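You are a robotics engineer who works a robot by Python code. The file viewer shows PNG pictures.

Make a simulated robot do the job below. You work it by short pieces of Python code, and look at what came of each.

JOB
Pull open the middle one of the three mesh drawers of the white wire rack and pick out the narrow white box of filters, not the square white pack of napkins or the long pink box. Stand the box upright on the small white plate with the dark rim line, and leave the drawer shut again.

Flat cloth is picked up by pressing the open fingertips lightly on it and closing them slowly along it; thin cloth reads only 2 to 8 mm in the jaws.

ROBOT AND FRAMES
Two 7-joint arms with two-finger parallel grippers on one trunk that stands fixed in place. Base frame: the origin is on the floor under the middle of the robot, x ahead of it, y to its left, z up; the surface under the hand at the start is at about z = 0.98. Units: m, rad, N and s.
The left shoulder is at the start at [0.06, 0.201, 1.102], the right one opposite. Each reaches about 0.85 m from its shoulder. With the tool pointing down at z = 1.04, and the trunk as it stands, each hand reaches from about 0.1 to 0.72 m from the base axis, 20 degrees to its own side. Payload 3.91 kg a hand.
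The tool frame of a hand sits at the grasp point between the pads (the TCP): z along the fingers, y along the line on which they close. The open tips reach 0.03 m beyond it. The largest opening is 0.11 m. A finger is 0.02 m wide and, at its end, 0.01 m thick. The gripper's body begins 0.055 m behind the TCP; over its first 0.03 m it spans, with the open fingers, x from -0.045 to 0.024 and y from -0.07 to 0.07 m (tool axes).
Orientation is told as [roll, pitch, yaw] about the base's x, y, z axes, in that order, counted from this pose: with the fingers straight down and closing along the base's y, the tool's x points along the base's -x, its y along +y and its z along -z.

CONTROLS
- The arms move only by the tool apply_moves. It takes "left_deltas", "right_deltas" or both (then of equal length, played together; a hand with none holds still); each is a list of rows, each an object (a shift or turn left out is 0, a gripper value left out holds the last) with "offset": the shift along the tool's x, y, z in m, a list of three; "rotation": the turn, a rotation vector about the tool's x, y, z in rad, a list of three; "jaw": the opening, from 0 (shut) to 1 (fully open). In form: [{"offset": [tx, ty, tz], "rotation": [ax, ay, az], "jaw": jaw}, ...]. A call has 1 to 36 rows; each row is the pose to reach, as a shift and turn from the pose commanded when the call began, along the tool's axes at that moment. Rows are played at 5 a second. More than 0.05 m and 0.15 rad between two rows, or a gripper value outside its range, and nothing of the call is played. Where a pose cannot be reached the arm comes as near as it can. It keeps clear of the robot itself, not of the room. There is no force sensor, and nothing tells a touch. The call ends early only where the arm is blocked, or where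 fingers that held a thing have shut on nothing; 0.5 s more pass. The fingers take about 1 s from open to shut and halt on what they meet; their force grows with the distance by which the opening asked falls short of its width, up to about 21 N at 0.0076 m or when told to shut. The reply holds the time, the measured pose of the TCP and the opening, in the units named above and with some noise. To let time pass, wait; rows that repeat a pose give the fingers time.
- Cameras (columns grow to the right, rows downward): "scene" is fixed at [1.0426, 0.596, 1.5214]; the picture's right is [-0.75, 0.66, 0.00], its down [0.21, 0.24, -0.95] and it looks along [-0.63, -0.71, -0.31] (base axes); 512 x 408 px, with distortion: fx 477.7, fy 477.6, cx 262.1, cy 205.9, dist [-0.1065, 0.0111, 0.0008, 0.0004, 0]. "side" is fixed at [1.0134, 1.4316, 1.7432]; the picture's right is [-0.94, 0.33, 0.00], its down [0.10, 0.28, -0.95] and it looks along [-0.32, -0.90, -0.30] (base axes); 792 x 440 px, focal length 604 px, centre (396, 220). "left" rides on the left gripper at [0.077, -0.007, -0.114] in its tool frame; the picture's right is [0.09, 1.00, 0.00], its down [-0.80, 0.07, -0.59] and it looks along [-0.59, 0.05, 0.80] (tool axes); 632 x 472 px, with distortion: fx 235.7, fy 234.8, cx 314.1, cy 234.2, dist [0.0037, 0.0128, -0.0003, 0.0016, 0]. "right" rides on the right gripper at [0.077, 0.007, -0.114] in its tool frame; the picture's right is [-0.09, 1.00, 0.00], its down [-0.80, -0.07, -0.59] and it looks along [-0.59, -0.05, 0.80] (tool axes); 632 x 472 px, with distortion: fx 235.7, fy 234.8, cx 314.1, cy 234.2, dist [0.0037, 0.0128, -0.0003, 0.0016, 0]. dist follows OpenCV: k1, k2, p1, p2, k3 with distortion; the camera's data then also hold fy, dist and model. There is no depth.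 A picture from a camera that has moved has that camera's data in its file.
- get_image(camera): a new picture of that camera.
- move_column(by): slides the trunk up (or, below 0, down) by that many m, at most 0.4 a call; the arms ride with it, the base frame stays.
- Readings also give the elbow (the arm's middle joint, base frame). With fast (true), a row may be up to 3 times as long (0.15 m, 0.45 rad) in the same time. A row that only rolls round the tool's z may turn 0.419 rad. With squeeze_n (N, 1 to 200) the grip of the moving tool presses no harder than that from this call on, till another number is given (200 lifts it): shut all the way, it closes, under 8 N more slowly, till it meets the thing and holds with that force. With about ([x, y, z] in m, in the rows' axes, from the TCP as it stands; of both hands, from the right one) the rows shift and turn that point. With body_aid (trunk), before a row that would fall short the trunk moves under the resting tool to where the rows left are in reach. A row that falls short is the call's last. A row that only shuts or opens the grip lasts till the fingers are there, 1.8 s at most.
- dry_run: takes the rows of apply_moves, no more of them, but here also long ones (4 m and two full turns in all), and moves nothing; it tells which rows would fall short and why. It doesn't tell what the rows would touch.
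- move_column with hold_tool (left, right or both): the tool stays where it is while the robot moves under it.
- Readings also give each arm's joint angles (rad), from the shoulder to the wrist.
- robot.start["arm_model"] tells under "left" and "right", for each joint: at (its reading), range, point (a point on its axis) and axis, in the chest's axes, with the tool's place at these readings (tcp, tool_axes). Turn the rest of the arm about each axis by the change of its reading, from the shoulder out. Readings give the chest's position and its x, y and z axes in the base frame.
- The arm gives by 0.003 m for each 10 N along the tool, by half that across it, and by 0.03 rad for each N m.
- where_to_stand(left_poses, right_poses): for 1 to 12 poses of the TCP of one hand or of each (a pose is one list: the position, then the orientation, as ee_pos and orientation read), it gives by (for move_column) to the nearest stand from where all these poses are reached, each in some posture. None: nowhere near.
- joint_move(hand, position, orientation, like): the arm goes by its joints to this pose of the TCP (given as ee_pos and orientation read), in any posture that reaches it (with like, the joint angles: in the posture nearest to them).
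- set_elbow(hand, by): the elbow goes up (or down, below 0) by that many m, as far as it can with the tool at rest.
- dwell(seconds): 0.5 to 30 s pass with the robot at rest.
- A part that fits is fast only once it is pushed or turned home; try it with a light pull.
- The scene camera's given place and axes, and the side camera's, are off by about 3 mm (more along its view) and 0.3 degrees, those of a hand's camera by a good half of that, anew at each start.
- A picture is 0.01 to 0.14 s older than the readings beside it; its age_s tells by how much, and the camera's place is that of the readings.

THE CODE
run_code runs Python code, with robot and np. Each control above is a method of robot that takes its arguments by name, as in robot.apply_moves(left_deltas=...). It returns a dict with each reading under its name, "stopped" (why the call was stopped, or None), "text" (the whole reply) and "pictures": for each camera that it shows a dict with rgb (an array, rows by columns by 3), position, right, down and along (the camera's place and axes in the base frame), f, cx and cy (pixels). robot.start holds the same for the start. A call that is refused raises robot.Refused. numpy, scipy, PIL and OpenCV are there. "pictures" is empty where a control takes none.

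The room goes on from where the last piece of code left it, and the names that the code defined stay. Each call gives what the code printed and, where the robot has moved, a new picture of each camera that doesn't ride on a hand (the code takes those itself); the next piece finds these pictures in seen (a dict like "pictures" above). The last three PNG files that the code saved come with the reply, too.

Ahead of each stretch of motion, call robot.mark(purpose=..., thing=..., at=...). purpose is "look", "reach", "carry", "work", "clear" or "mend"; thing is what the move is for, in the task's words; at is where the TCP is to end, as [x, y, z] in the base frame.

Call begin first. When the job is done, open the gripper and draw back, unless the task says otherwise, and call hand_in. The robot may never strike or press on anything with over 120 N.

Request:
begin()

```text
The code runs in /workdir/runs/start0.
t: 0.0
left_ee_pos: [0.3186, 0.2012, 1.3399]
left_orientation: [0.001, 0.001, 0.0]
left_grip_width: 0.1099
left_joint angles: [-0.229, -0.01, 0.304, 1.325, -0.326, 1.99, 0.422]
left_elbow: [0.0563, 0.3189, 1.4186]
right_ee_pos: [0.4202, -0.2025, 1.2144]
right_orientation: [0.001, 0.001, -0.001]
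right_grip_width: 0.11
right_joint angles: [-0.215, 0.194, 0.096, 1.482, -0.351, 1.578, 0.328]
right_elbow: [0.1287, -0.303, 1.4177]
trunk travel left (down, up): [-0.546, 0.044]
chest position: [0.0006, -0.0003, 1.1018]
chest axes: [[1.0, 0.0, -0.0012], [0.0, 1.0, 0.0], [0.0012, 0.0, 1.0]]
at 0 s; pictures: scene, side
```

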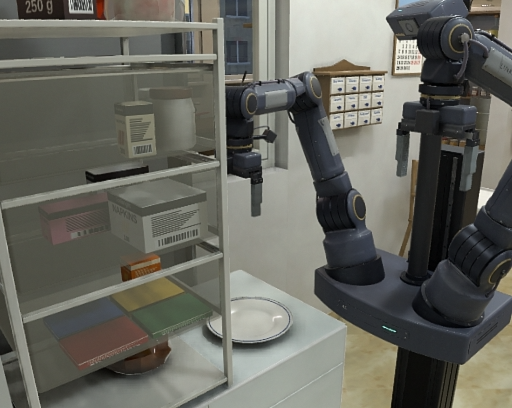

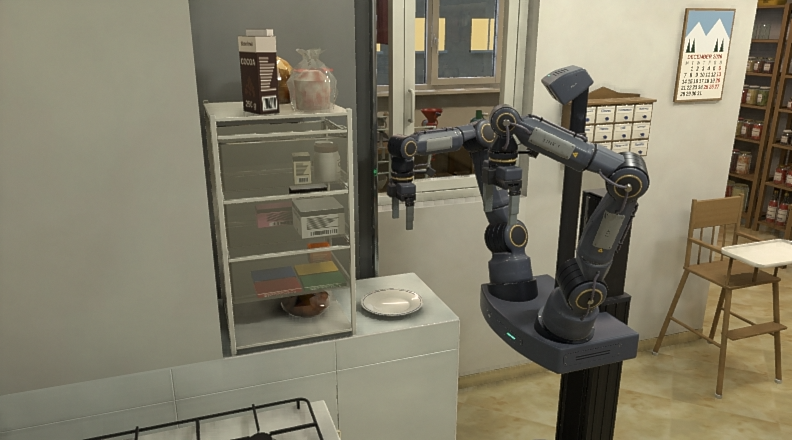

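```python
from PIL import Image
import cv2
print(robot.start.keys())
print(robot.start['arm_model'])
P={}
for c in ['scene','side','left','right']:
    r=robot.get_image(camera=c)
    P[c]=r['pictures'][c]
    print(c,{k:v for k,v in P[c].items() if k!='rgb'})
def save(p,name,s=2,box=None):
    im=Image.fromarray(p['rgb'] if isinstance(p,dict) else p)
    if box: im=im.crop(box)
    im=im.resize((int(im.width*s),int(im.height*s)),Image.LANCZOS); im.save(name)
save(P['left'],'l.png');save(P['right'],'r.png');save(P['scene'],'s.png',3)
```

```text
dict_keys(['stopped', 'text', 't', 'left_ee_pos', 'left_orientation', 'left_grip_width', 'left_joint angles', 'left_elbow', 'right_ee_pos', 'right_orientation', 'right_grip_width', 'right_joint angles', 'right_elbow', 'trunk travel left (down, up)', 'chest position', 'chest axes', 'pictures', 'arm_model'])
{'left': {'at': [-0.22829, -0.01082, 0.30281, 1.3247, -0.32603, 1.9895, 0.42167], 'range': [[-2.25147, 2.25147], [-1.46608, 2.05949], [-2.56563, 2.56563], [0.03491, 2.6529], [-2.86234, 2.86234], [-2.00713, 2.00713], [-3.00197, 3.00197]], 'point': [[0.0589, 0.1462, -0.1509], [0.0587, 0.2014, 0.0003], [0.0575, 0.2364, 0.0955], [0.0547, 0.3181, 0.3175], [0.1379, 0.2807, 0.3582], [0.3147, 0.2014, 0.4447], [0.3147, 0.2014, 0.3747]], 'axis': [[-0.0011, 0.3429, 0.9394], [0.2268, 0.915, -0.3337], [0.0117, -0.3452, -0.9385], [0.5069, 0.811, -0.292], [-0.8331, 0.374, -0.4076], [0.4093, 0.9124, 0.0005], [-0.0012, 0.0, 1.0]], 'slides': [False, False, False, False, False, False, False], 'tcp': [0.3149, 0.2014, 0.2397], 'tool_axes': [[-1.0, 0.0, -0.0012], [0.0, 1.0, 0.0], [0.0012, 0.0, -1.0]]}, 'right': {'at': [-0.21555, 0.19373, 0.09617, 1.48248, -0.35081, 1.57743, 0.3283], 'range': [[-2.25147, 2.25147], [-1.46608, 2.05949], [-2.56563, 2.56563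], [0.03491, 2.6529], [-2.86234, 2.86234], [-2.00713, 2.00713], [-3.00197, 3.00197]], 'point': [[0.0589, -0.1462, -0.1509], [0.0587, -0.2014, 0.0003], [0.0776, -0.2316, 0.0952], [0.1219, -0.3021, 0.3167], [0.2164, -0.2699, 0.3175], [0.4172, -0.2015, 0.3191], [0.4173, -0.2015, 0.2491]], 'axis': [[0.0011, 0.3429, -0.9394], [-0.2143, 0.9176, 0.3347], [0.1869, -0.2978, 0.9362], [-0.3053, 0.8881, 0.3435], [0.9466, 0.3224, 0.0078], [-0.3224, 0.9466, -0.0002], [0.0011, 0.0002, -1.0]], 'slides': [False, False, False, False, False, False, False], 'tcp': [0.4174, -0.2015, 0.1141], 'tool_axes': [[-1.0, 0.0, -0.0011], [0.0, 1.0, 0.0002], [0.0011, 0.0002, -1.0]]}}
scene {'position': array([1.0426, 0.596 , 1.5214]), 'right': array([-0.7526,  0.6585,  0.    ]), 'down': array([ 0.2057,  0.2351, -0.9499]), 'along': array([-0.6255, -0.7149, -0.3124]), 'f': 477.7, 'cx': 262.1, 'cy': 205.9, 'fy': 477.6, 'dist': array([-0.1065,  0.0111,  0.0008,  0.0004,  0.    ]), 'model': 'radial', 'age_s': 0.029}
side {'position': array([1.0134, 1.4316, 1.7432]), 'right': array([-0.9439,  0.3304,  0.    ]), 'down': array([ 0.0991,  0.2832, -0.9539]), 'along': array([-0.3151, -0.9004, -0.3001]), 'f': 604.4, 'cx': 396.0, 'cy': 220.0, 'age_s': 0.047}
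left {'position': array([0.2406, 0.1936, 1.456 ]), 'right': array([-8.980e-02,  9.959e-01,  1.000e-04]), 'down': array([0.8008, 0.0721, 0.5946]), 'along': array([ 0.5922,  0.0536, -0.804 ]), 'f': 235.7, 'cx': 314.1, 'cy': 234.2, 'fy': 234.8, 'dist': array([ 0.0037,  0.0128, -0.0003,  0.0016,  0.    ]), 'model': 'radial', 'age_s': 0.034}
right {'position': array([ 0.344 , -0.196 ,  1.3281]), 'right': array([ 8.630e-02,  9.963e-01, -1.000e-04]), 'down': array([ 0.8011, -0.0692,  0.5945]), 'along': array([ 0.5923, -0.0514, -0.8041]), 'f': 235.7, 'cx': 314.1, 'cy': 234.2, 'fy': 234.8, 'dist': array([ 0.0037,  0.0128, -0.0003,  0.0016,  0.    ]), 'model': 'radial', 'age_s': 0.018}
at 0 s; pictures: l.png, r.png, s.png
```

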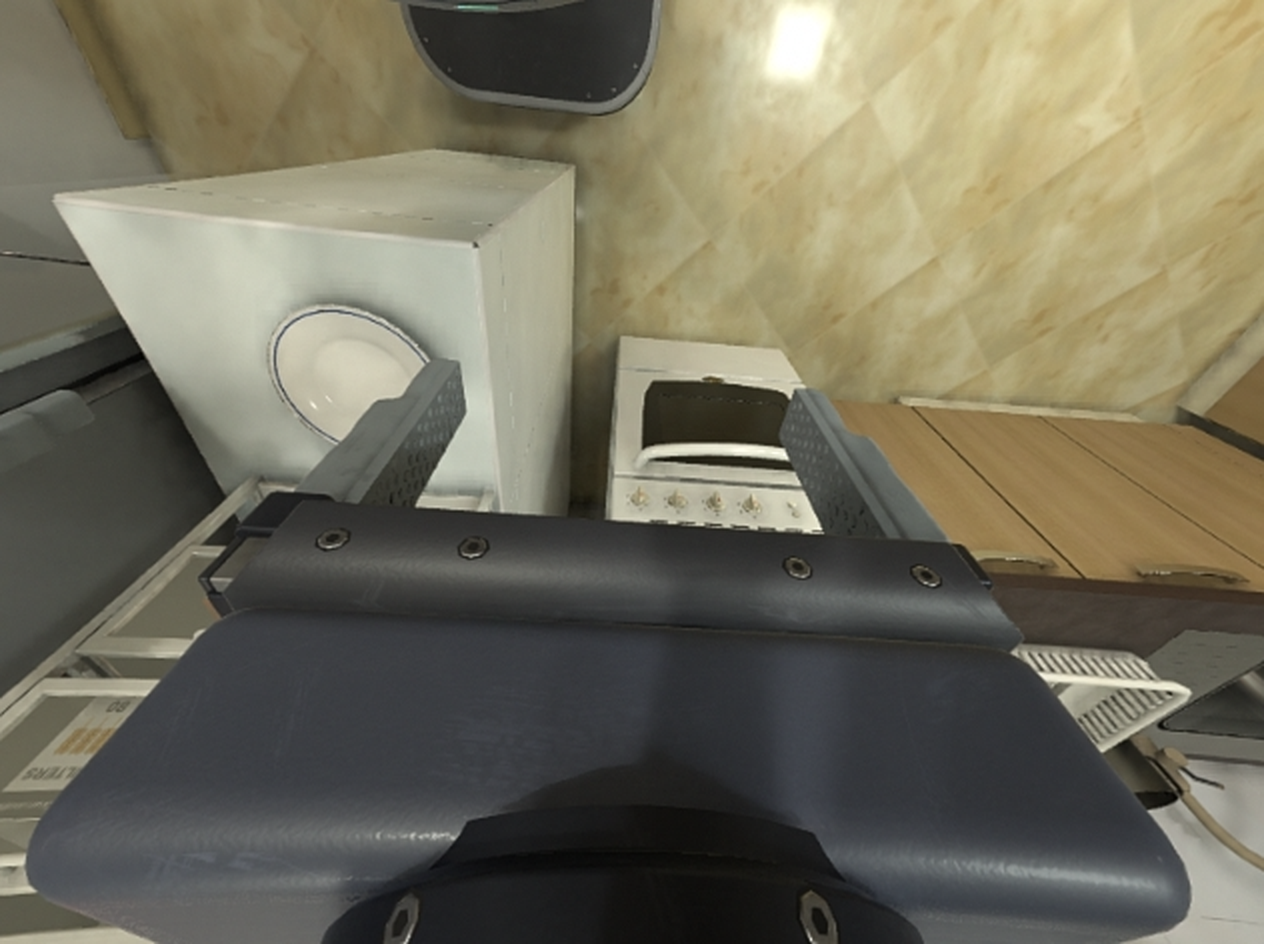

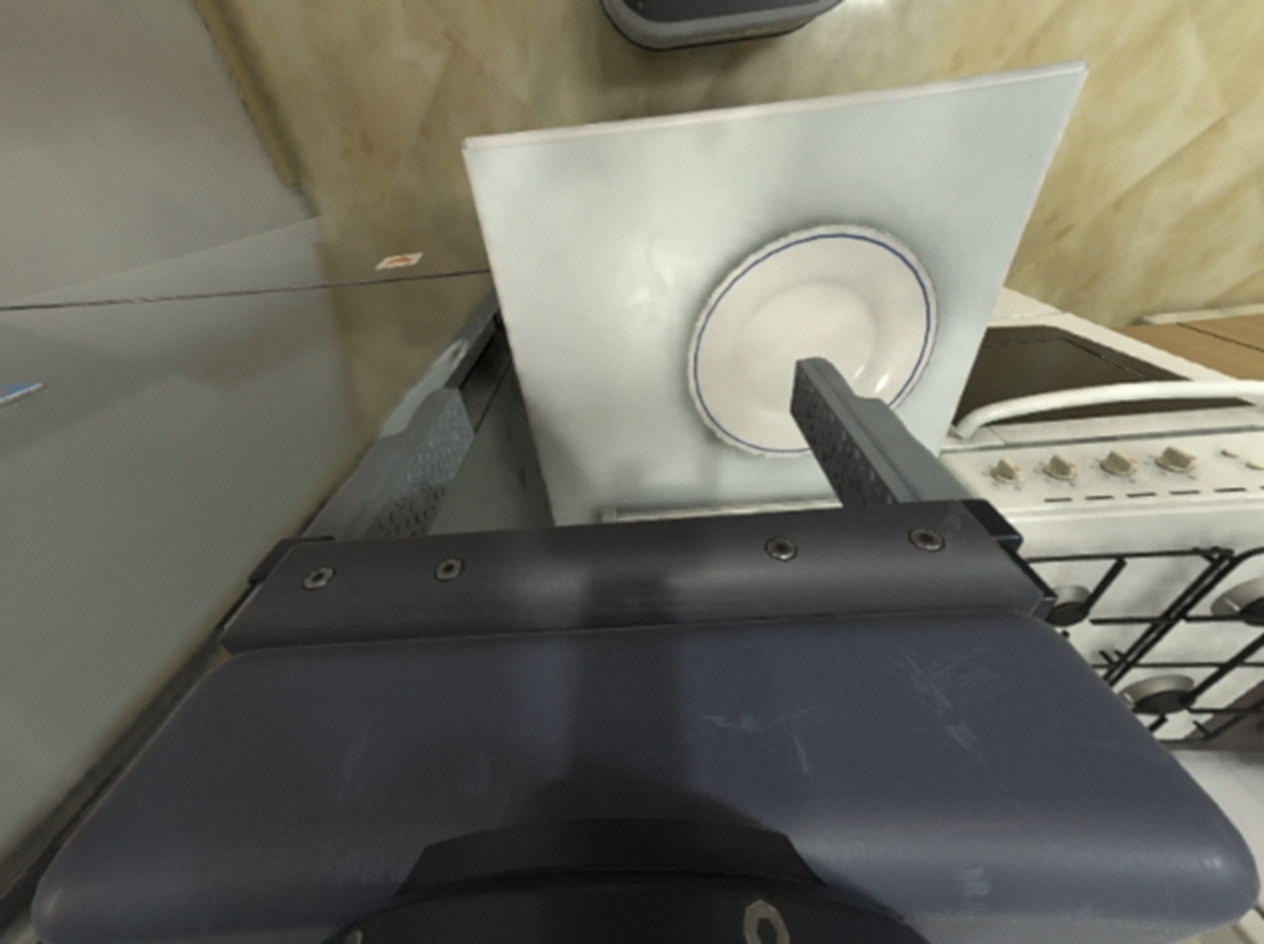

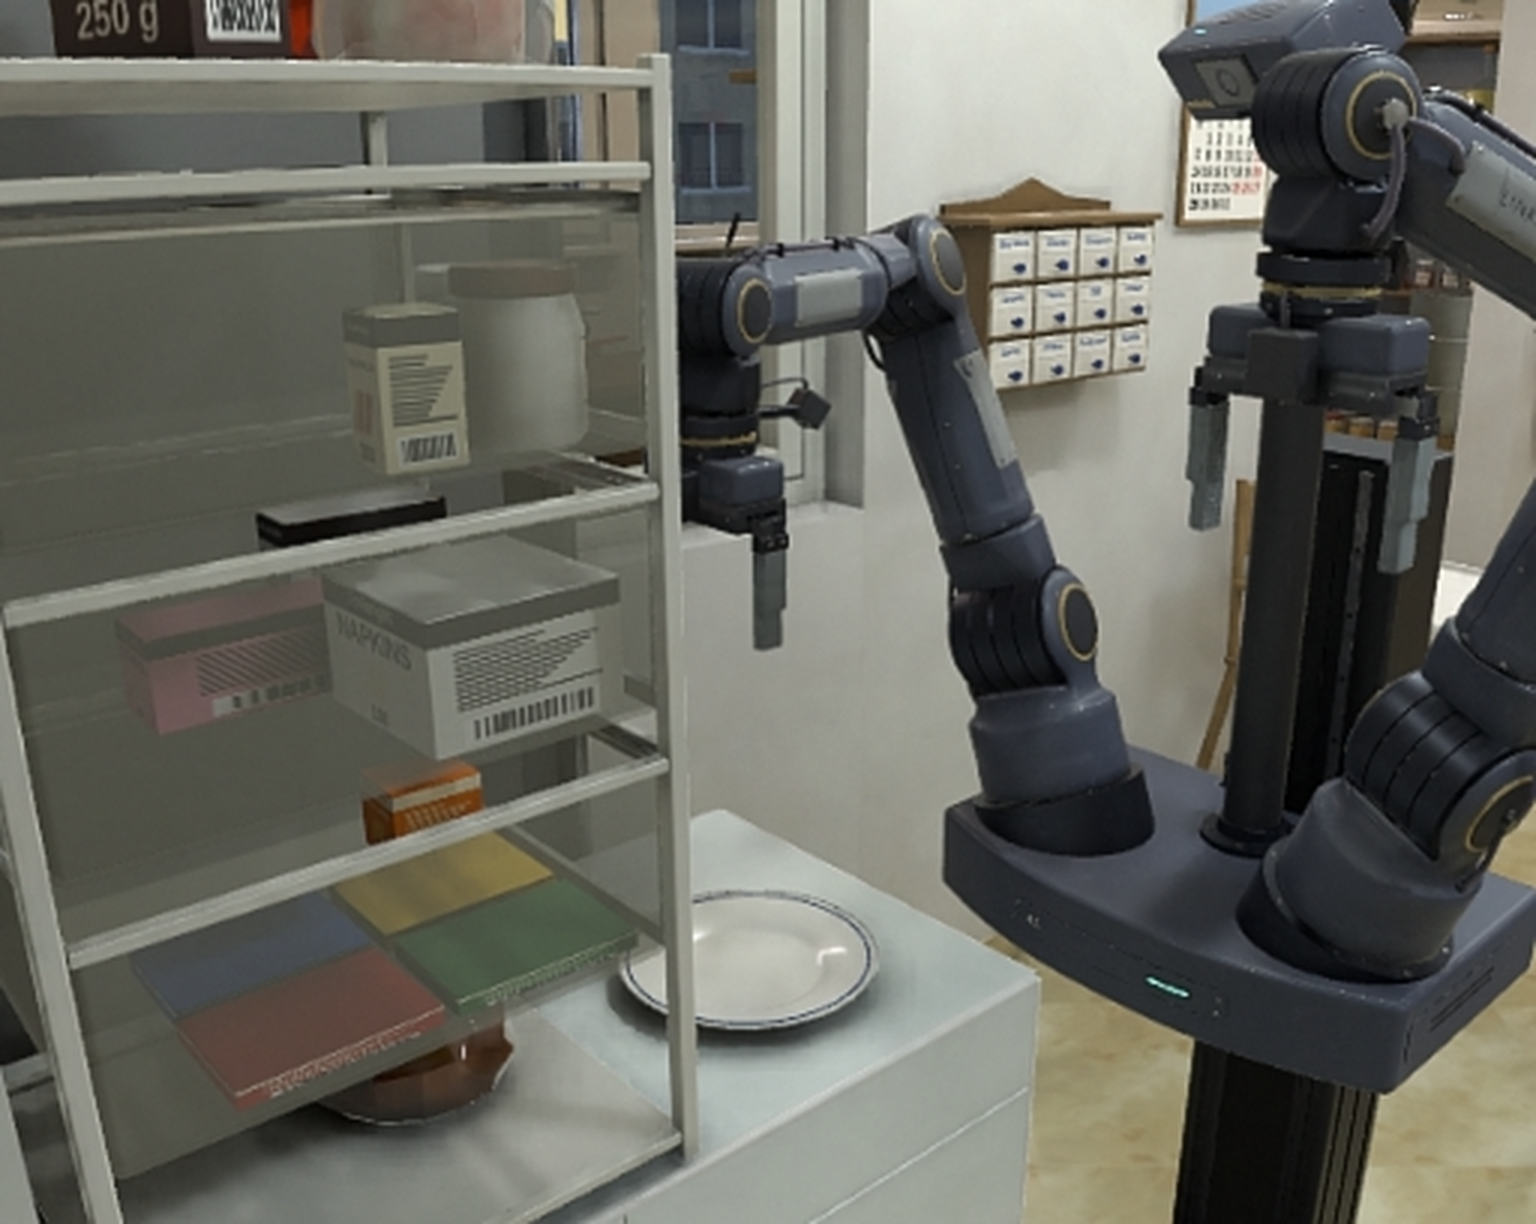

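```python
save(P['side'],'a.png',5,(190,80,470,380));save(P['scene'],'b.png',6,(60,120,250,300));save(P['left'],'c.png',6,(0,220,180,472))
```

```text
at 0 s; pictures: a.png, b.png, c.png
```

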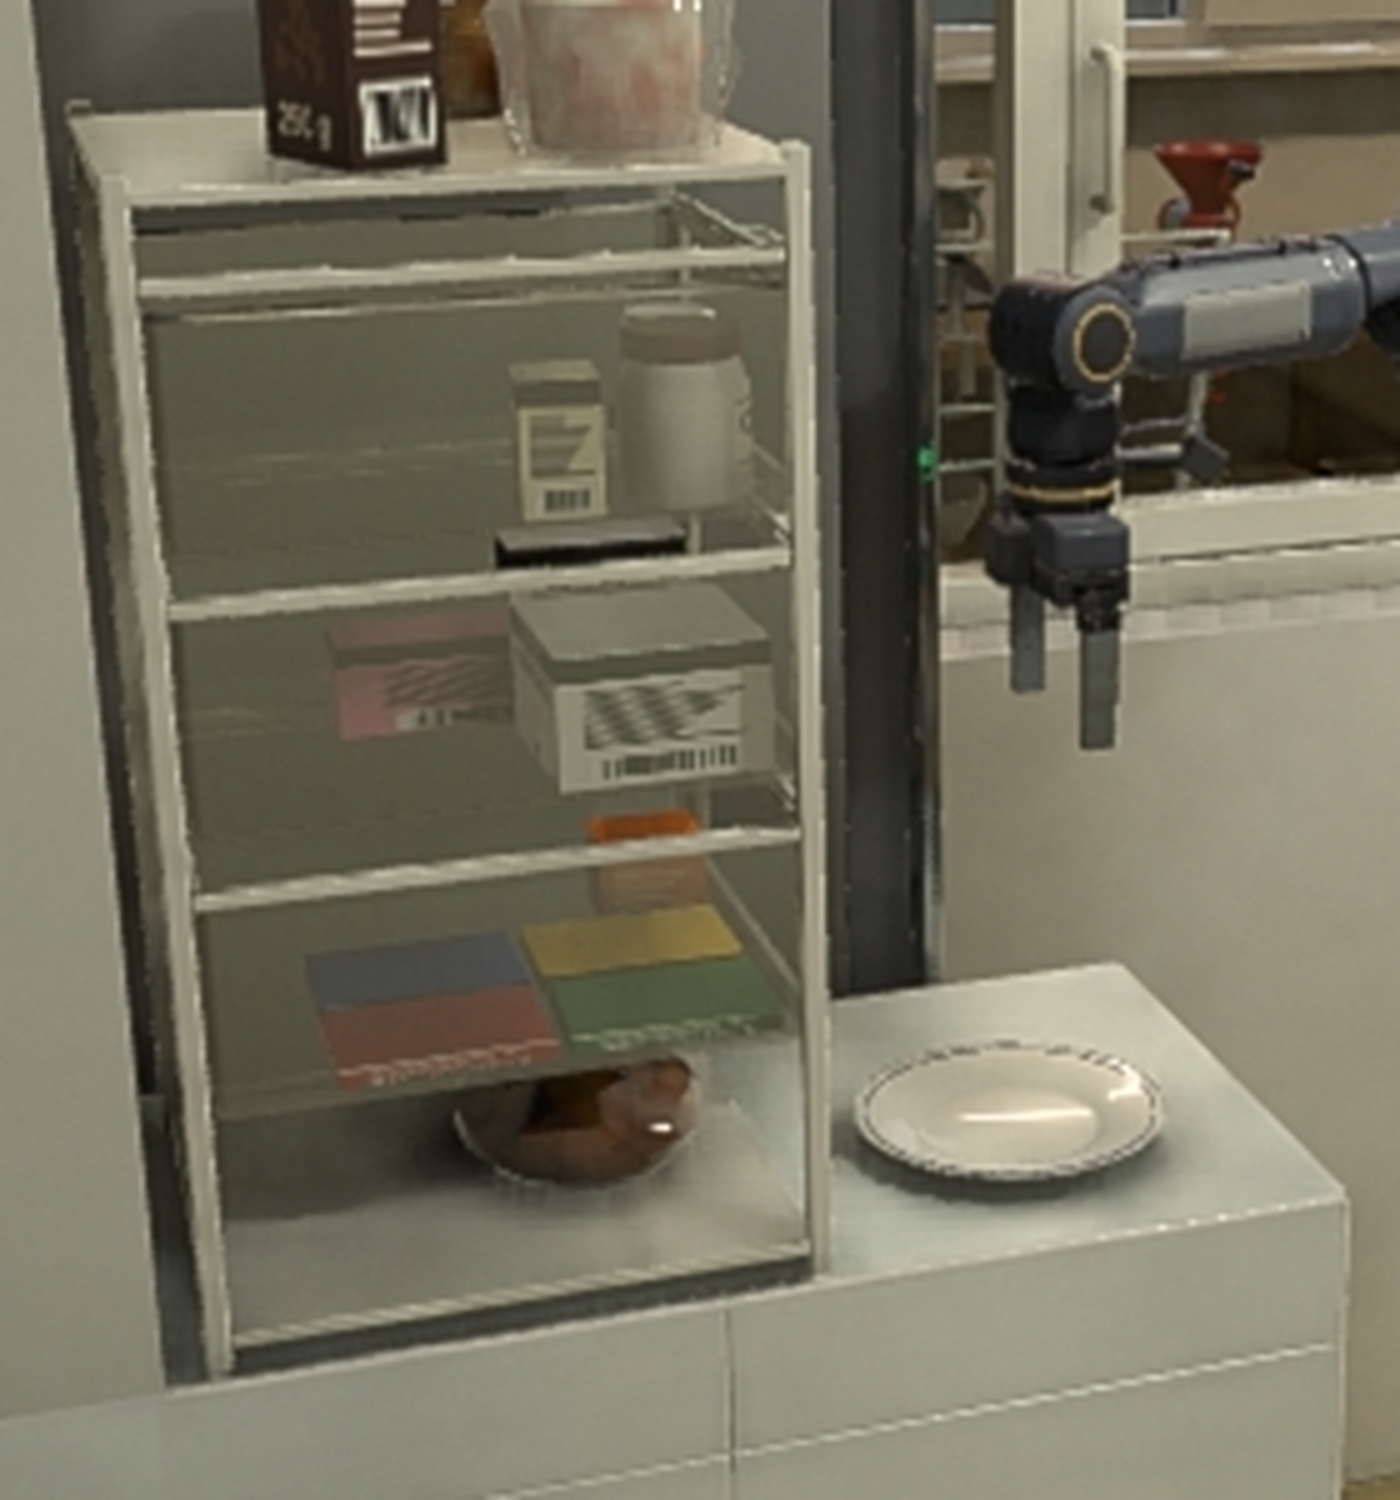

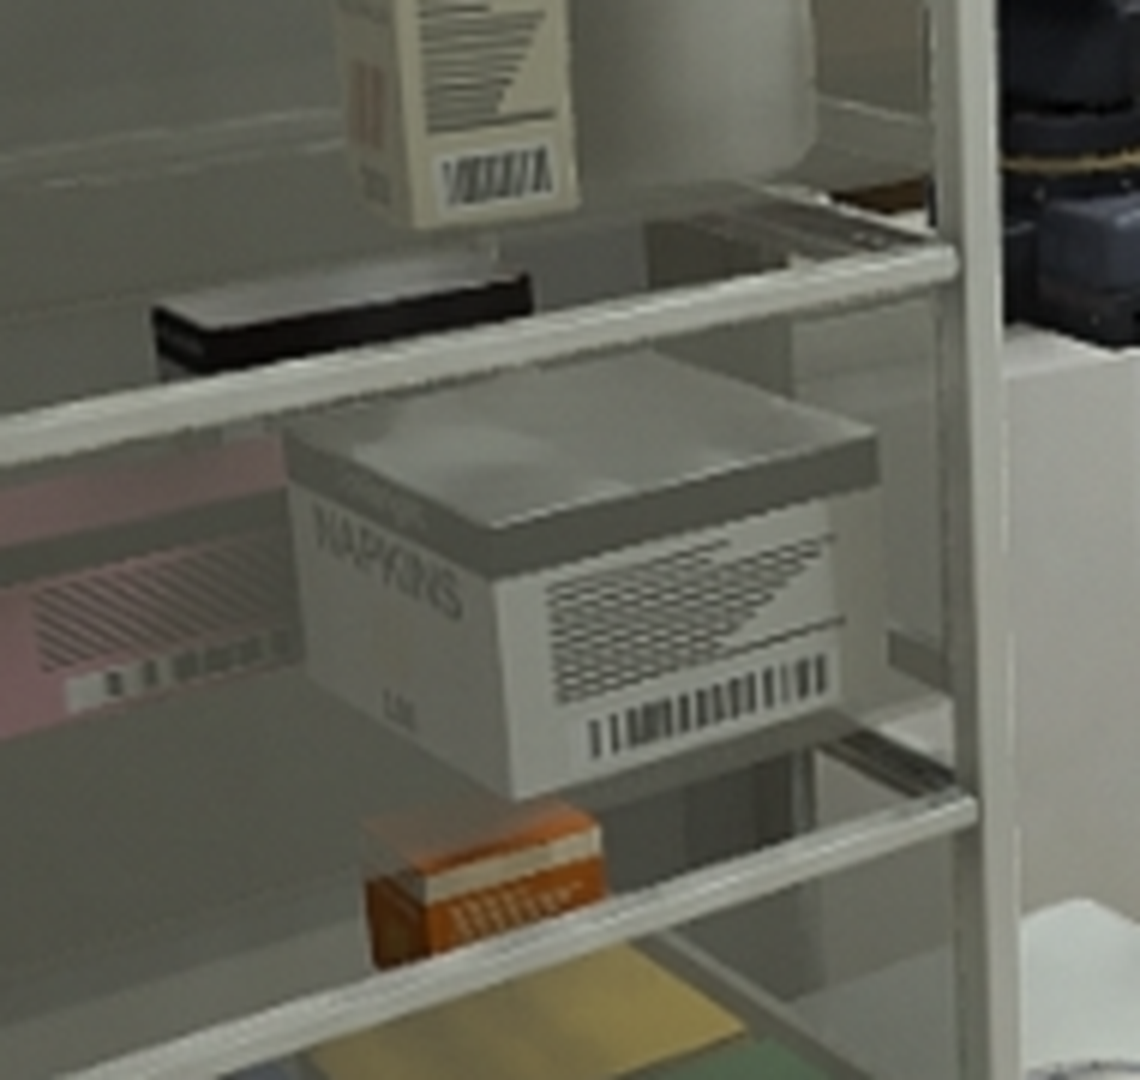

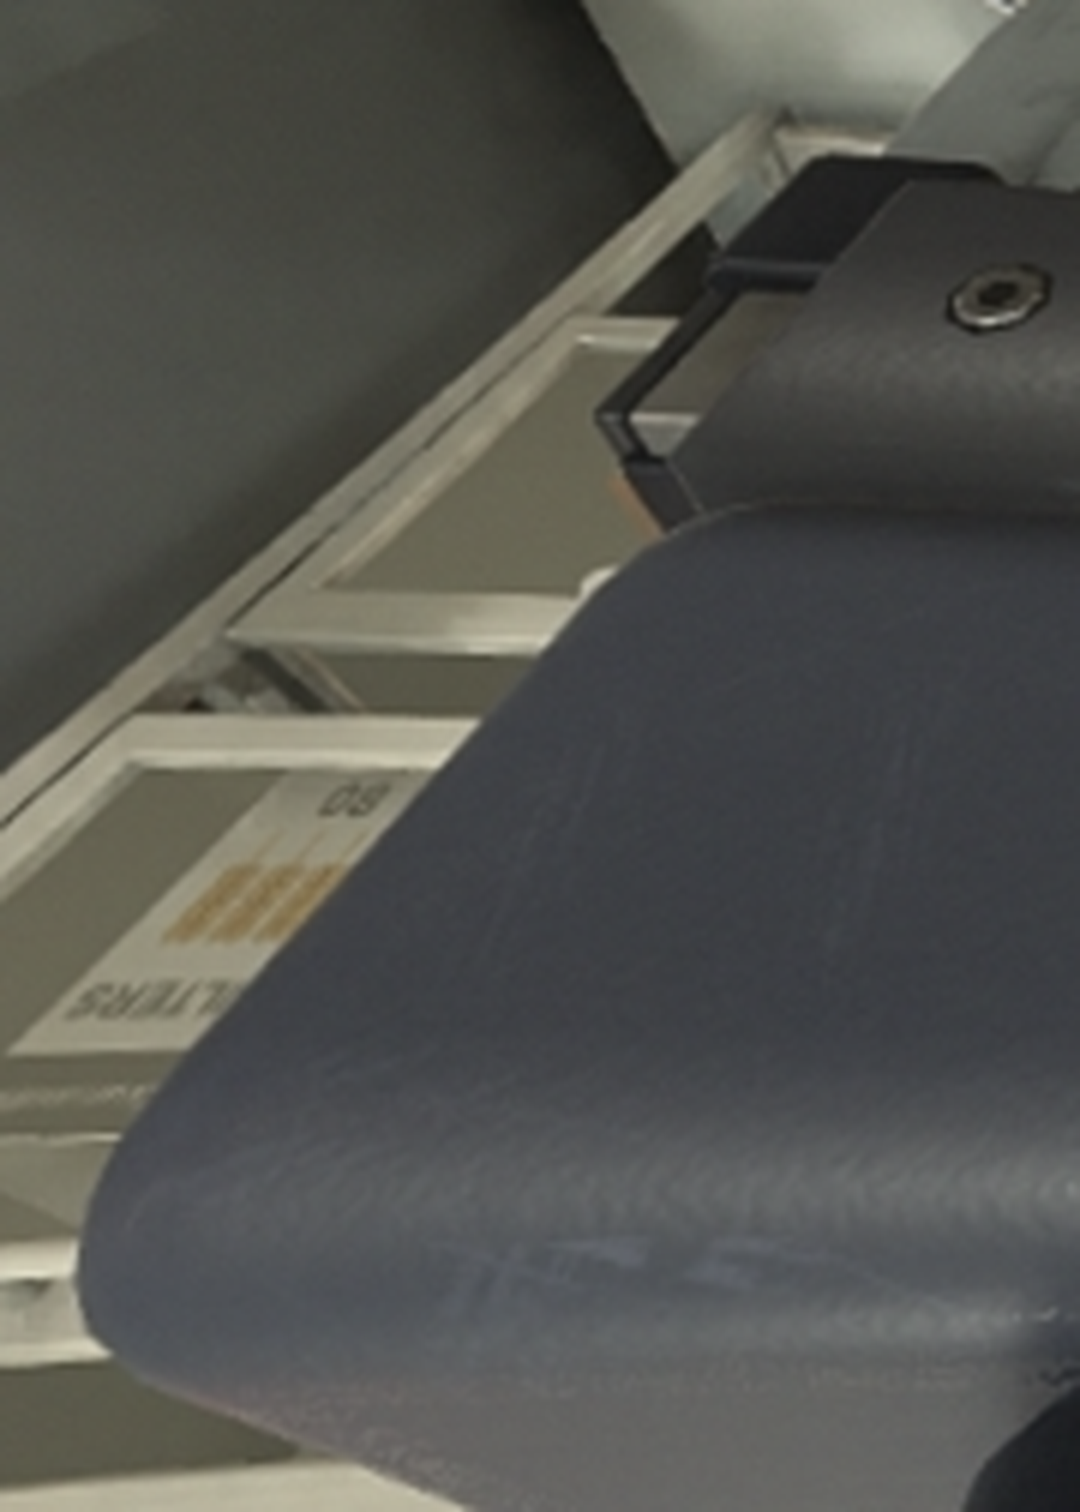

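```python
def Kd(p):
    K=np.array([[p['f'],0,p['cx']],[0,p.get('fy',p['f']),p['cy']],[0,0,1.]]); return K,np.array(p.get('dist',np.zeros(5)),float)
def Rm(p): return np.array([p['right'],p['down'],p['along']],float)
def ray(p,u,v):
    K,d=Kd(p); x=cv2.undistortPointsIter(np.array([[[u,v]]],float),K,d,None,None,(3,50,1e-9))[0,0]
    r=Rm(p).T@np.array([x[0],x[1],1]); return np.array(p['position'],float),r/np.linalg.norm(r)
def proj(p,X):
    K,d=Kd(p); X=np.atleast_2d(np.array(X,float)); c=(X-p['position'])@Rm(p).T
    return cv2.projectPoints(c,np.zeros(3),np.zeros(3),K,d)[0][:,0]
def tri(*obs):
    A=np.zeros((3,3));b=np.zeros(3);rs=[]
    for p,u,v in obs:
        o,r=ray(p,u,v);M=np.eye(3)-np.outer(r,r);A+=M;b+=M@o;rs.append((o,M))
    X=np.linalg.solve(A,b);return X.round(4),[round(float(np.linalg.norm(M@(X-o))),4) for o,M in rs]
def onp(p,u,v,ax,val):
    o,r=ray(p,u,v);return (o+r*(val-o[ax])/r[ax]).round(4)
sc,sd,L0,R0=P['scene'],P['side'],P['left'],P['right']
S=lambda u,v:(sc,u/3-.5,v/3-.5)
D=lambda u,v:(sd,190+u/5-.5,80+v/5-.5)
Lf=lambda u,v:(L0,u/2-.5,v/2-.5)
Rt=lambda u,v:(R0,u/2-.5,v/2-.5)
print('front left post top',tri(S(655,57),D(793,146)))
print('front left post bot',tri(S(688,1160),D(820,1272)))
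print('counter corner left',tri(S(1037,975),D(1346,1195),Lf(476,246),Rt(1086,66)))
print('counter corner right',tri(S(722,811),D(1117,963),Lf(55,198),Rt(465,145)))
print('mid rail front',tri(S(655,491),D(785,556)))
print('mid rail back',tri(S(8,615),D(168,611)))
print('low rail front',tri(S(665,766),D(797,832)))
print('low rail back',tri(S(70,955),D(196,902)))
print('top rail front',tri(S(648,170),D(782,255)))
print('napkin top corners',tri(S(427,624),D(555,660)),tri(S(619,576),D(768,640)),tri(S(322,574),D(510,598)))
print('napkin bottom',tri(S(437,759),D(562,792)))
print('black',tri(S(258,514),D(497,538)),tri(S(444,497),D(685,531)),tri(S(280,526),D(505,545)))
print('plate',tri(S(750,958),D(1010,1110)))
for uv in [(830,225),(937,320),(780,457),(689,370)]:
    print(onp(*Rt(*uv),2,1.0))
print(onp(*Lf(258,481),2,.98),onp(*Rt(608,510),2,.98),onp(*Lf(487,490),2,.98))
```

```text
front left post top (array([0.6485, 0.0547, 1.5657]), [0.0027, 0.0027])
front left post bot (array([0.6535, 0.0674, 0.99  ]), [0.0012, 0.0012])
counter corner left (array([0.3467, 0.0589, 0.9777]), [0.0035, 0.003, 0.0007, 0.0023])
counter corner right (array([ 0.347 , -0.2939,  0.9786]), [0.0062, 0.0043, 0.0007, 0.0029])
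mid rail front (array([0.6614, 0.0662, 1.3727]), [0.0022, 0.0022])
mid rail back (array([0.9496, 0.0978, 1.3811]), [0.0015, 0.0015])
low rail front (array([0.6592, 0.0655, 1.232 ]), [0.0015, 0.0015])
low rail back (array([0.9467, 0.075 , 1.2378]), [0.0011, 0.0011])
top rail front (array([0.6568, 0.0599, 1.5165]), [0.0021, 0.0021])
napkin top corners (array([0.771 , 0.0448, 1.3258]), [0.0017, 0.0017]) (array([0.664 , 0.0383, 1.3245]), [0.0009, 0.0009]) (array([ 0.7741, -0.0598,  1.3279]), [0.0033, 0.0033])
napkin bottom (array([0.7703, 0.042 , 1.2589]), [0.0007, 0.0007])
black (array([ 0.7604, -0.1766,  1.3323]), [0.0012, 0.0012]) (array([ 0.6642, -0.1384,  1.3353]), [0.0032, 0.0032]) (array([ 0.7617, -0.1421,  1.3345]), [0.0035, 0.0035])
plate (array([ 0.5077, -0.0537,  1.0057]), [0.0012, 0.0012])
[ 0.4073 -0.0763  1.    ]
[0.4748 0.0075 1.    ]
[ 0.5836 -0.0885  1.    ]
[ 0.4971 -0.1644  1.    ]
[ 0.6522 -0.2443  0.98  ] [ 0.6482 -0.2433  0.98  ] [0.6411 0.0443 0.98  ]
at 0 s; pictures: none, as the robot has not moved
```

```python
C=lambda u,v:(L0,u/6-.5,220+v/6-.5)
for n,uv in dict(low_bot=(570,318),low_top=(228,635),mid_bot=(135,715),mid_in=(135,765),bump=(590,578),mid_top_in=(30,1245),mid_top=(30,1280),top_bot=(30,1340),f_bot=(285,772),f_top=(8,1053),f_top2=(180,1050),f_tt=(30,1137)).items():
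    print(n,onp(*C(*uv),0,.645),onp(*C(*uv),0,.664))
print('spice',tri((sc,331,78),(sd,598,107)),tri((sc,385,73),(sd,654,101)))
print('cal',tri((sc,392,75),(sd,674,102)))
print('sill',tri((sc,288,169),(sd,520,187)))
print('floor-wall',onp(*Rt(282,185),2,0.07),onp(*Rt(200,0),2,0.07),onp(*Lf(125,135),2,0.07))
print('fridge?',onp(*Rt(495,300),2,0.0),onp(*Lf(120,315),2,0.98))
acc={c:[] for c in P}
for i in range(8):
    for c in P: acc[c].append(robot.get_image(camera=c)['pictures'][c]['rgb'].astype(float))
A={c:np.mean(acc[c],0) for c in P}
def enh(a,box,name,s):
    x=a[box[1]:box[3],box[0]:box[2]].astype(float);lo,hi=np.percentile(x,[1,99]);x=np.clip((x-lo)/(hi-lo),0,1)**.8*255
    save(x.astype(np.uint8),name,s)
enh(A['scene'],(130,110,250,300),'a.png',7);enh(A['side'],(280,150,380,290),'b.png',9)
```

```text
low_bot [ 0.645  -0.2359  1.1002] [ 0.664  -0.2561  1.0835]
low_top [ 0.645  -0.2353  1.2211] [ 0.664  -0.2554  1.21  ]
mid_bot [ 0.645  -0.2361  1.2436] [ 0.664  -0.2563  1.2337]
mid_in [ 0.645  -0.2239  1.2565] [ 0.664  -0.2435  1.2472]
bump [ 0.645  -0.1584  1.2005] [ 0.664  -0.175   1.1885]
mid_top_in [ 0.645  -0.1504  1.3509] [ 0.664  -0.1666  1.3459]
mid_top [ 0.645  -0.1448  1.3562] [ 0.664  -0.1607  1.3515]
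top_bot [ 0.645  -0.1356  1.365 ] [ 0.664  -0.1511  1.3607]
f_bot [ 0.645  -0.1891  1.2582] [ 0.664  -0.207   1.2489]
f_top [ 0.645  -0.1881  1.3182] [ 0.664  -0.2061  1.3117]
f_top2 [ 0.645  -0.1558  1.3187] [ 0.664  -0.1722  1.3123]
f_tt [ 0.645  -0.1686  1.3333] [ 0.664  -0.1857  1.3275]
spice (array([-0.9552, -1.1268,  1.3778]), [0.0042, 0.0042]) (array([-1.0669, -0.8657,  1.4216]), [0.0052, 0.0052])
cal (array([-1.2796, -0.965 ,  1.4004]), [0.0032, 0.0032])
sill (array([-0.3685, -0.848 ,  1.0517]), [0.0241, 0.0241])
floor-wall [ 0.3981 -0.9953  0.07  ] [ 0.1129 -0.9823  0.07  ] [ 0.3936 -0.9817  0.07  ]
fridge? [ 0.7078 -0.6006  0.    ] [ 0.4461 -0.2968  0.98  ]
at 0 s; pictures: a.png, b.png
```

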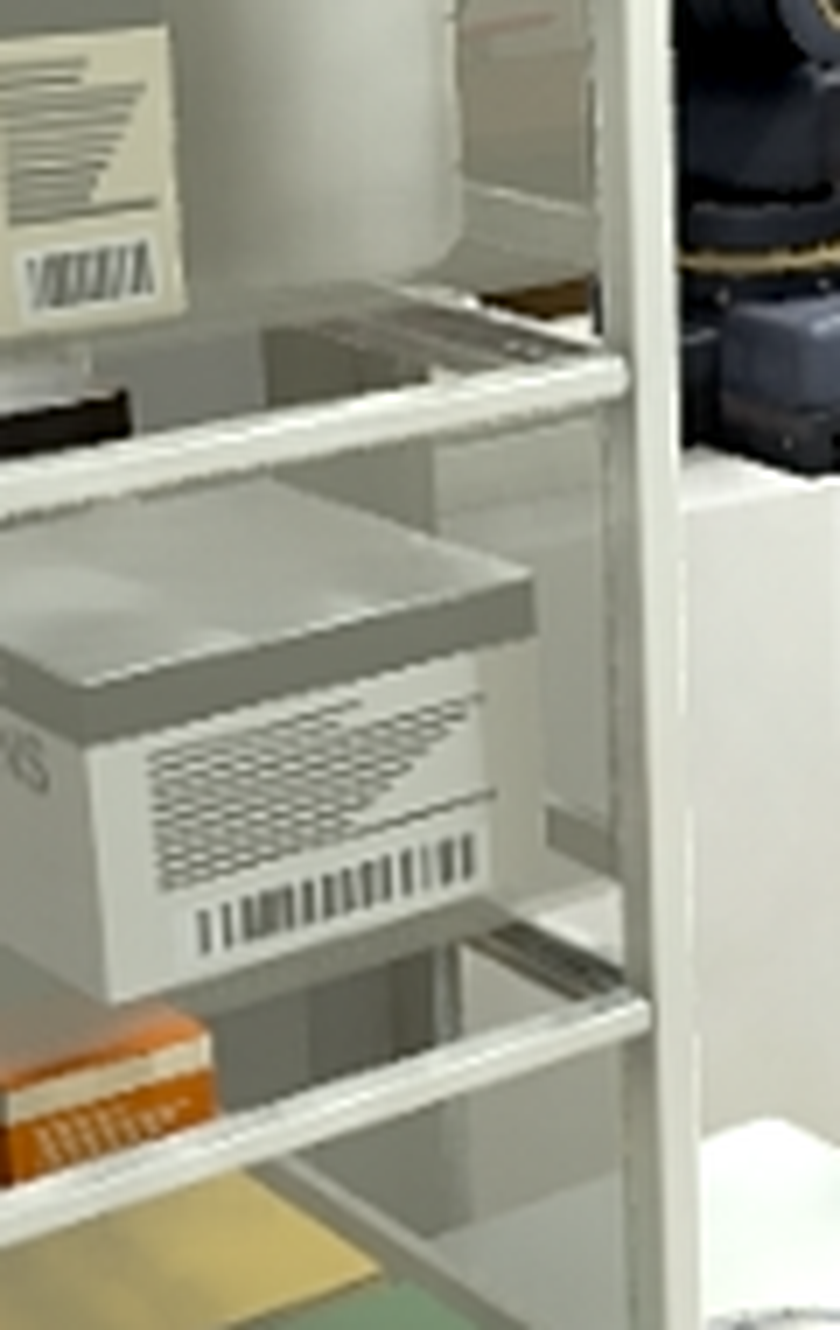

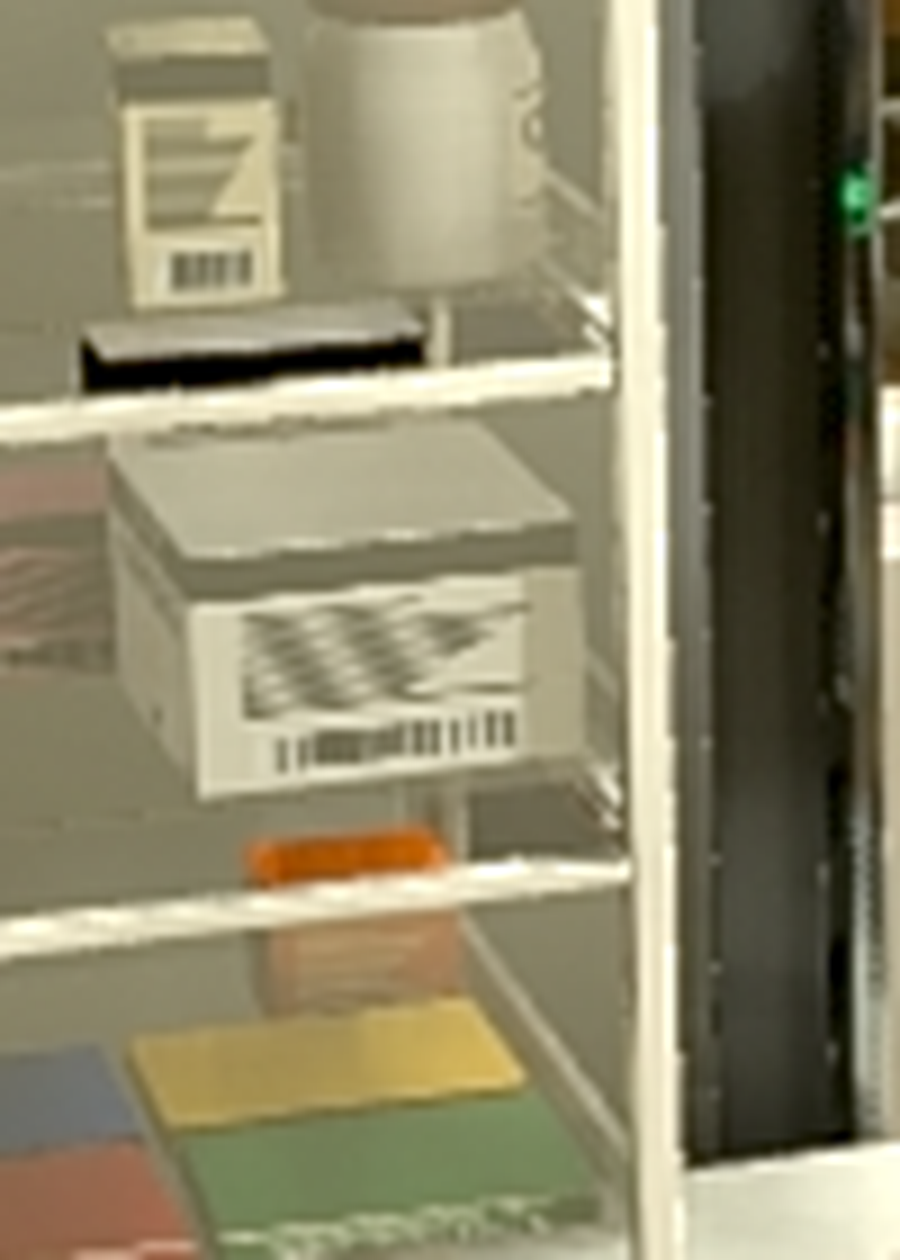

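```python
from scipy.spatial.transform import Rotation as Rot, Slerp
print('fridge',onp(sd,376,277,2,.98),onp(sd,357,279,2,.98))
R00=np.diag([-1.,1,-1])
def o2R(o): return Rot.from_euler('xyz',o).as_matrix()@R00
def R2o(R): return Rot.from_matrix(R@R00.T).as_euler('xyz')
def Rz(a): return Rot.from_euler('z',a,degrees=True).as_matrix()
def Ry(a): return Rot.from_euler('y',a,degrees=True).as_matrix()
def Rtilt(t,yaw=0): return Rz(yaw)@Ry(-t)@R00
def Rhan(yaw,pitch=0,s=1): return Rz(yaw)@Ry(pitch)@np.array([[0,s,0],[0,0,s],[1,0,0.]]).T
st=robot.start
cur={h:(np.array(st[h+'_ee_pos']),o2R(st[h+'_orientation'])) for h in ['left','right']}
def rows(h,poses):
    p0,R0_=cur[h];out=[]
    for q in poses:
        d={'offset':(R0_.T@(np.array(q[0])-p0)).tolist(),'rotation':Rot.from_matrix(R0_.T@q[1]).as_rotvec().tolist()}
        if len(q)>2 and q[2] is not None:d['jaw']=float(q[2])
        out.append(d)
    return out
for s in (1,-1):
  for yaw in (0,-30):
    R=Rhan(yaw,0,s)
    print(s,yaw,robot.dry_run(left_deltas=rows('left',[([.52,0,1.353],R),([.61,-.07,1.353],R),([.44,-.07,1.353],R)]))['text'])
R=Rtilt(30)
print(robot.dry_run(right_deltas=rows('right',[([.47,-.17,1.43],R),([.545,-.17,1.335],R),([.545,-.17,1.46],R),([.38,-.17,1.46],R),([.38,-.17,1.15],R),([.495,-.078,1.067],Rtilt(30,25))]))['text'])
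print(robot.where_to_stand(right_poses=[[.545,-.17,1.46,*R2o(R)],[.495,-.078,1.067,*R2o(Rtilt(30,25))]])['text'])
```

```text
fridge [ 0.4763 -0.2993  0.98  ] [ 0.5388 -0.3037  0.98  ]
1 0 every row is in reach
1 -30 every row is in reach
-1 0 left hand would fall short: row 3 (row 3: the arm would meet the other arm; short by 0.136 m and 0.0 rad; another posture of the arm reaches the last pose; with body_aid the robot looks for a place from which the rows are in reach)
-1 -30 every row is in reach
right hand would fall short: row 3 (row 3: joint 4 at its end (1 is at the shoulder); short by 0.011 m and 0.0 rad; another posture of the arm reaches the last pose; with body_aid the robot looks for a place from which the rows are in reach)
by: None
at 0 s; pictures: scene, side
```

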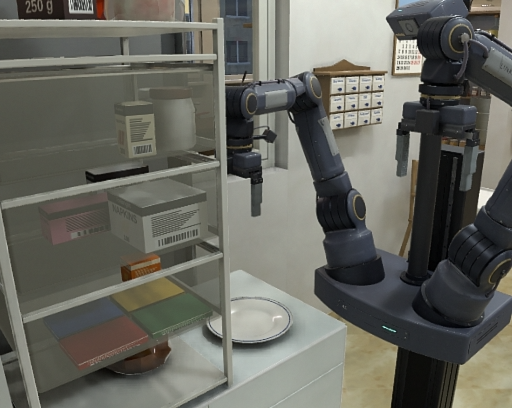

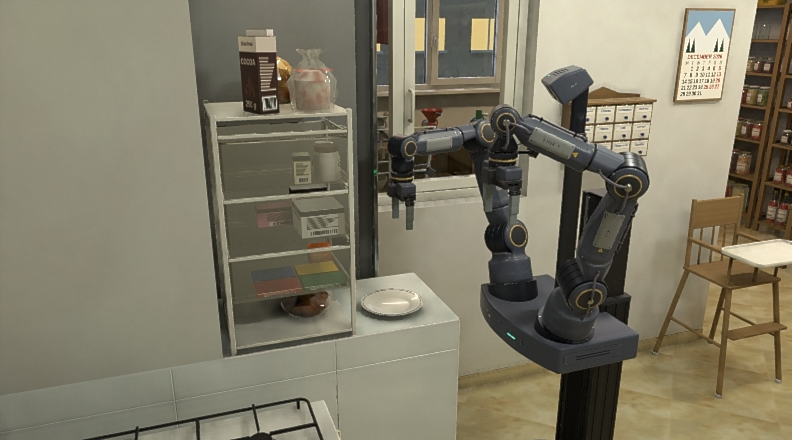

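```python
for p,t,y in [([.545,-.17,1.46],30,0),([.53,-.17,1.46],30,0),([.53,-.17,1.47],30,0),([.53,-.17,1.46],25,0),([.495,-.078,1.067],30,25),([.495,-.078,1.067],30,0),([.495,-.078,1.067],25,30),([.38,-.17,1.15],30,0),([.37,-.2,1.3],30,0),([.37,-.2,1.2],30,20)]:
    print(p,t,y,robot.where_to_stand(right_poses=[[*p,*R2o(Rtilt(t,y))]])['text'])
R=Rtilt(30)
print(robot.dry_run(right_deltas=rows('right',[([.47,-.17,1.39],R),([.53,-.17,1.295],R),([.53,-.17,1.425],R),([.36,-.2,1.425],R),([.36,-.2,1.15],Rtilt(30,20)),([.495,-.078,1.06],Rtilt(30,25)),([.495,-.078,1.027],Rtilt(30,25))]))['text'])
AM=st['arm_model']
def fk(h,q,chest=np.array([0.0006,0,1.1018])):
    m=AM[h];Rr=np.eye(3);t=np.zeros(3);pts=[];axs=[]
    for i in range(7):
        p=np.array(m['point'][i]);a=np.array(m['axis'][i]);a=a/np.linalg.norm(a)
        pts.append(Rr@p+t+chest);axs.append(Rr@a)
        Ri=Rot.from_rotvec(a*(q[i]-m['at'][i])).as_matrix()
        t=Rr@(p-Ri@p)+t;Rr=Rr@Ri
    return Rr@np.array(m['tcp'])+t+chest,Rr@np.array(m['tool_axes']).T,np.array(pts),np.array(axs)
print(fk('right',st['right_joint angles'])[2])
```

```text
[0.545, -0.17, 1.46] 30 0 by: None
[0.53, -0.17, 1.46] 30 0 by: None
[0.53, -0.17, 1.47] 30 0 by: None
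[0.53, -0.17, 1.46] 25 0 by: None
[0.495, -0.078, 1.067] 30 25 by: 0.0
[0.495, -0.078, 1.067] 30 0 by: 0.0
[0.495, -0.078, 1.067] 25 30 by: 0.0
[0.38, -0.17, 1.15] 30 0 by: 0.0
[0.37, -0.2, 1.3] 30 0 by: 0.0
[0.37, -0.2, 1.2] 30 20 by: 0.0
every row is in reach
[[ 0.0595     -0.1462      0.9509    ]
 [ 0.0593     -0.20139999  1.1021    ]
 [ 0.07822853 -0.23160262  1.19699348]
 [ 0.12259512 -0.30210887  1.41847816]
 [ 0.2171193  -0.26997983  1.41927428]
 [ 0.41797067 -0.20173062  1.42086602]
 [ 0.41803293 -0.2017521   1.35086598]]
at 0 s; pictures: scene, side
```

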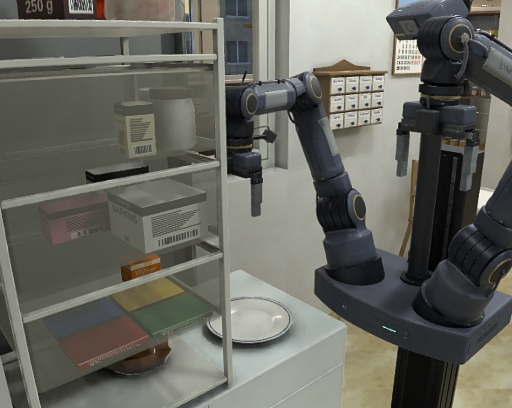

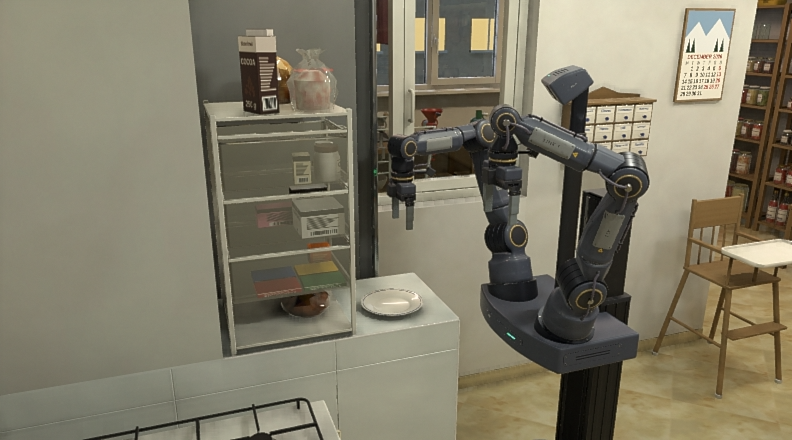

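```python
jawc={'left':1.0,'right':1.0}
def dense(h,wps,blend=0.04):
    ps=[cur[h][0]]+[np.array(w[0],float) for w in wps];Rs=[cur[h][1]]+[w[1] for w in wps];js=[jawc[h]]
    for w in wps: js.append(w[2] if len(w)>2 and w[2] is not None else js[-1])
    s=[0]
    for i in range(len(wps)):
        s.append(s[-1]+max(np.linalg.norm(ps[i+1]-ps[i]),Rot.from_matrix(Rs[i].T@Rs[i+1]).magnitude()/3,1e-4))
    s=np.array(s);V=np.c_[np.array(ps),js];Q=Rot.from_matrix(np.array(Rs)).as_quat()
    for i in range(1,len(Q)):
        if Q[i]@Q[i-1]<0:Q[i]*=-1
    sl=Slerp(s,Rot.from_quat(Q))
    lin=lambda u:np.array([np.interp(u,s,V[:,k]) for k in range(4)])
    def f(u):
        v=lin(u)
        for i in range(1,len(s)-1):
            b=min(blend,(s[i]-s[i-1])/2,(s[i+1]-s[i])/2)
            if abs(u-s[i])<b:
                t=(u-s[i]+b)/(2*b);v=(1-t)**2*lin(s[i]-b)+2*t*(1-t)*V[i]+t*t*lin(s[i]+b)
        return v[:3],sl(np.clip(u,0,s[-1])).as_matrix(),float(np.clip(v[3],0,1))
    return f,s[-1]
def prof(n):
    w=np.array([min(1,(i+.6)/2.5,(n-i-.4)/3) for i in range(n)]);return np.cumsum(w)/w.sum()
def plan(step=0.04,blend=0.04,**hw):
    fs={h:dense(h,w,blend) for h,w in hw.items()};Lm=max(v[1] for v in fs.values());n=1
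    while np.diff(np.r_[0,prof(n)]).max()*Lm>step:n+=1
    return {h:[f(u*Lh) for u in prof(n)] for h,(f,Lh) in fs.items()}
def go(step=0.04,blend=0.04,dry=False,kw={},**hw):
    pl=plan(step,blend,**hw);a={h+'_deltas':rows(h,p) for h,p in pl.items()}
    d=robot.dry_run(**a)['text']
    if dry or 'every row' not in d: print(len(list(a.values())[0]),d);return None
    r=robot.apply_moves(**a,**kw);print(r['text'])
    for h,p in pl.items():
        if r['stopped'] or np.linalg.norm(np.array(r[h+'_ee_pos'])-p[-1][0])>0.01:
            print('!! OFF',h);cur[h]=(np.array(r[h+'_ee_pos']),o2R(r[h+'_orientation']))
        else: cur[h]=(p[-1][0],p[-1][1])
        jawc[h]=p[-1][2]
    return r
def pic(c,n=4):
    ps=[robot.get_image(camera=c)['pictures'][c] for i in range(n)];p=dict(ps[-1])
    p['rgb']=np.mean([q['rgb'] for q in ps],0).round().astype(np.uint8)
    for k in ['position','right','down','along']:p[k]=np.mean([q[k] for q in ps],0)
    return p
robot.mark(purpose='reach',thing='handle of the middle mesh drawer',at=[.52,-.015,1.353])
r=robot.move_column(by=0.04);print(r['text'])
cur={h:(np.array(r[h+'_ee_pos']),o2R(r[h+'_orientation'])) for h in ['left','right']}
r=go(step=.045,left=[([.52,-.015,1.353],Rhan(-30),.45)],right=[([.47,-.175,1.43],Rtilt(30),.7)])
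L1,R1=pic('left'),pic('right');save(L1,'l.png');save(R1,'r.png')
```

```text
t: 1.1
left_ee_pos: [0.3172, 0.2006, 1.3788]
left_orientation: [0.001, 0.001, 0.0]
left_grip_width: 0.1099
left_joint angles: [-0.157, -0.012, 0.372, 1.326, -0.325, 1.99, 0.422]
left_elbow: [0.055, 0.3192, 1.4581]
right_ee_pos: [0.4201, -0.2005, 1.2528]
right_orientation: [0.001, 0.001, -0.001]
right_grip_width: 0.11
right_joint angles: [-0.216, 0.195, 0.094, 1.482, -0.351, 1.578, 0.328]
right_elbow: [0.1246, -0.3011, 1.4598]
trunk travel left (down, up): [-0.586, 0.004]
chest position: [0.0003, 0.0006, 1.1408]
chest axes: [[1.0, 0.0, -0.0012], [0.0, 1.0, 0.0], [0.0012, 0.0, 1.0]]
t: 6.5
left_ee_pos: [0.5201, -0.014, 1.3547]
left_orientation: [1.572, -0.001, -2.097]
left_grip_width: 0.0491
left_joint angles: [-0.138, 0.232, 0.494, 1.93, -2.808, 0.426, 0.871]
left_elbow: [0.1356, 0.3033, 1.452]
right_ee_pos: [0.4699, -0.1753, 1.431]
right_orientation: [0.001, -0.524, -0.001]
right_grip_width: 0.0768
right_joint angles: [-0.401, 0.18, 0.188, 1.073, -0.583, 1.581, 0.387]
right_elbow: [0.1169, -0.2947, 1.4633]
left joints allow a turn about the tool's z of: [3.84, -4.363]
right joints allow a turn about the tool's z of: [2.618, -3.316]
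trunk travel left (down, up): [-0.586, 0.004]
chest position: [0.0007, 0.0009, 1.1398]
chest axes: [[1.0, 0.0, -0.0014], [0.0, 1.0, 0.0002], [0.0014, -0.0002, 1.0]]
at 6 s; pictures: scene, side, l.png, r.png
```

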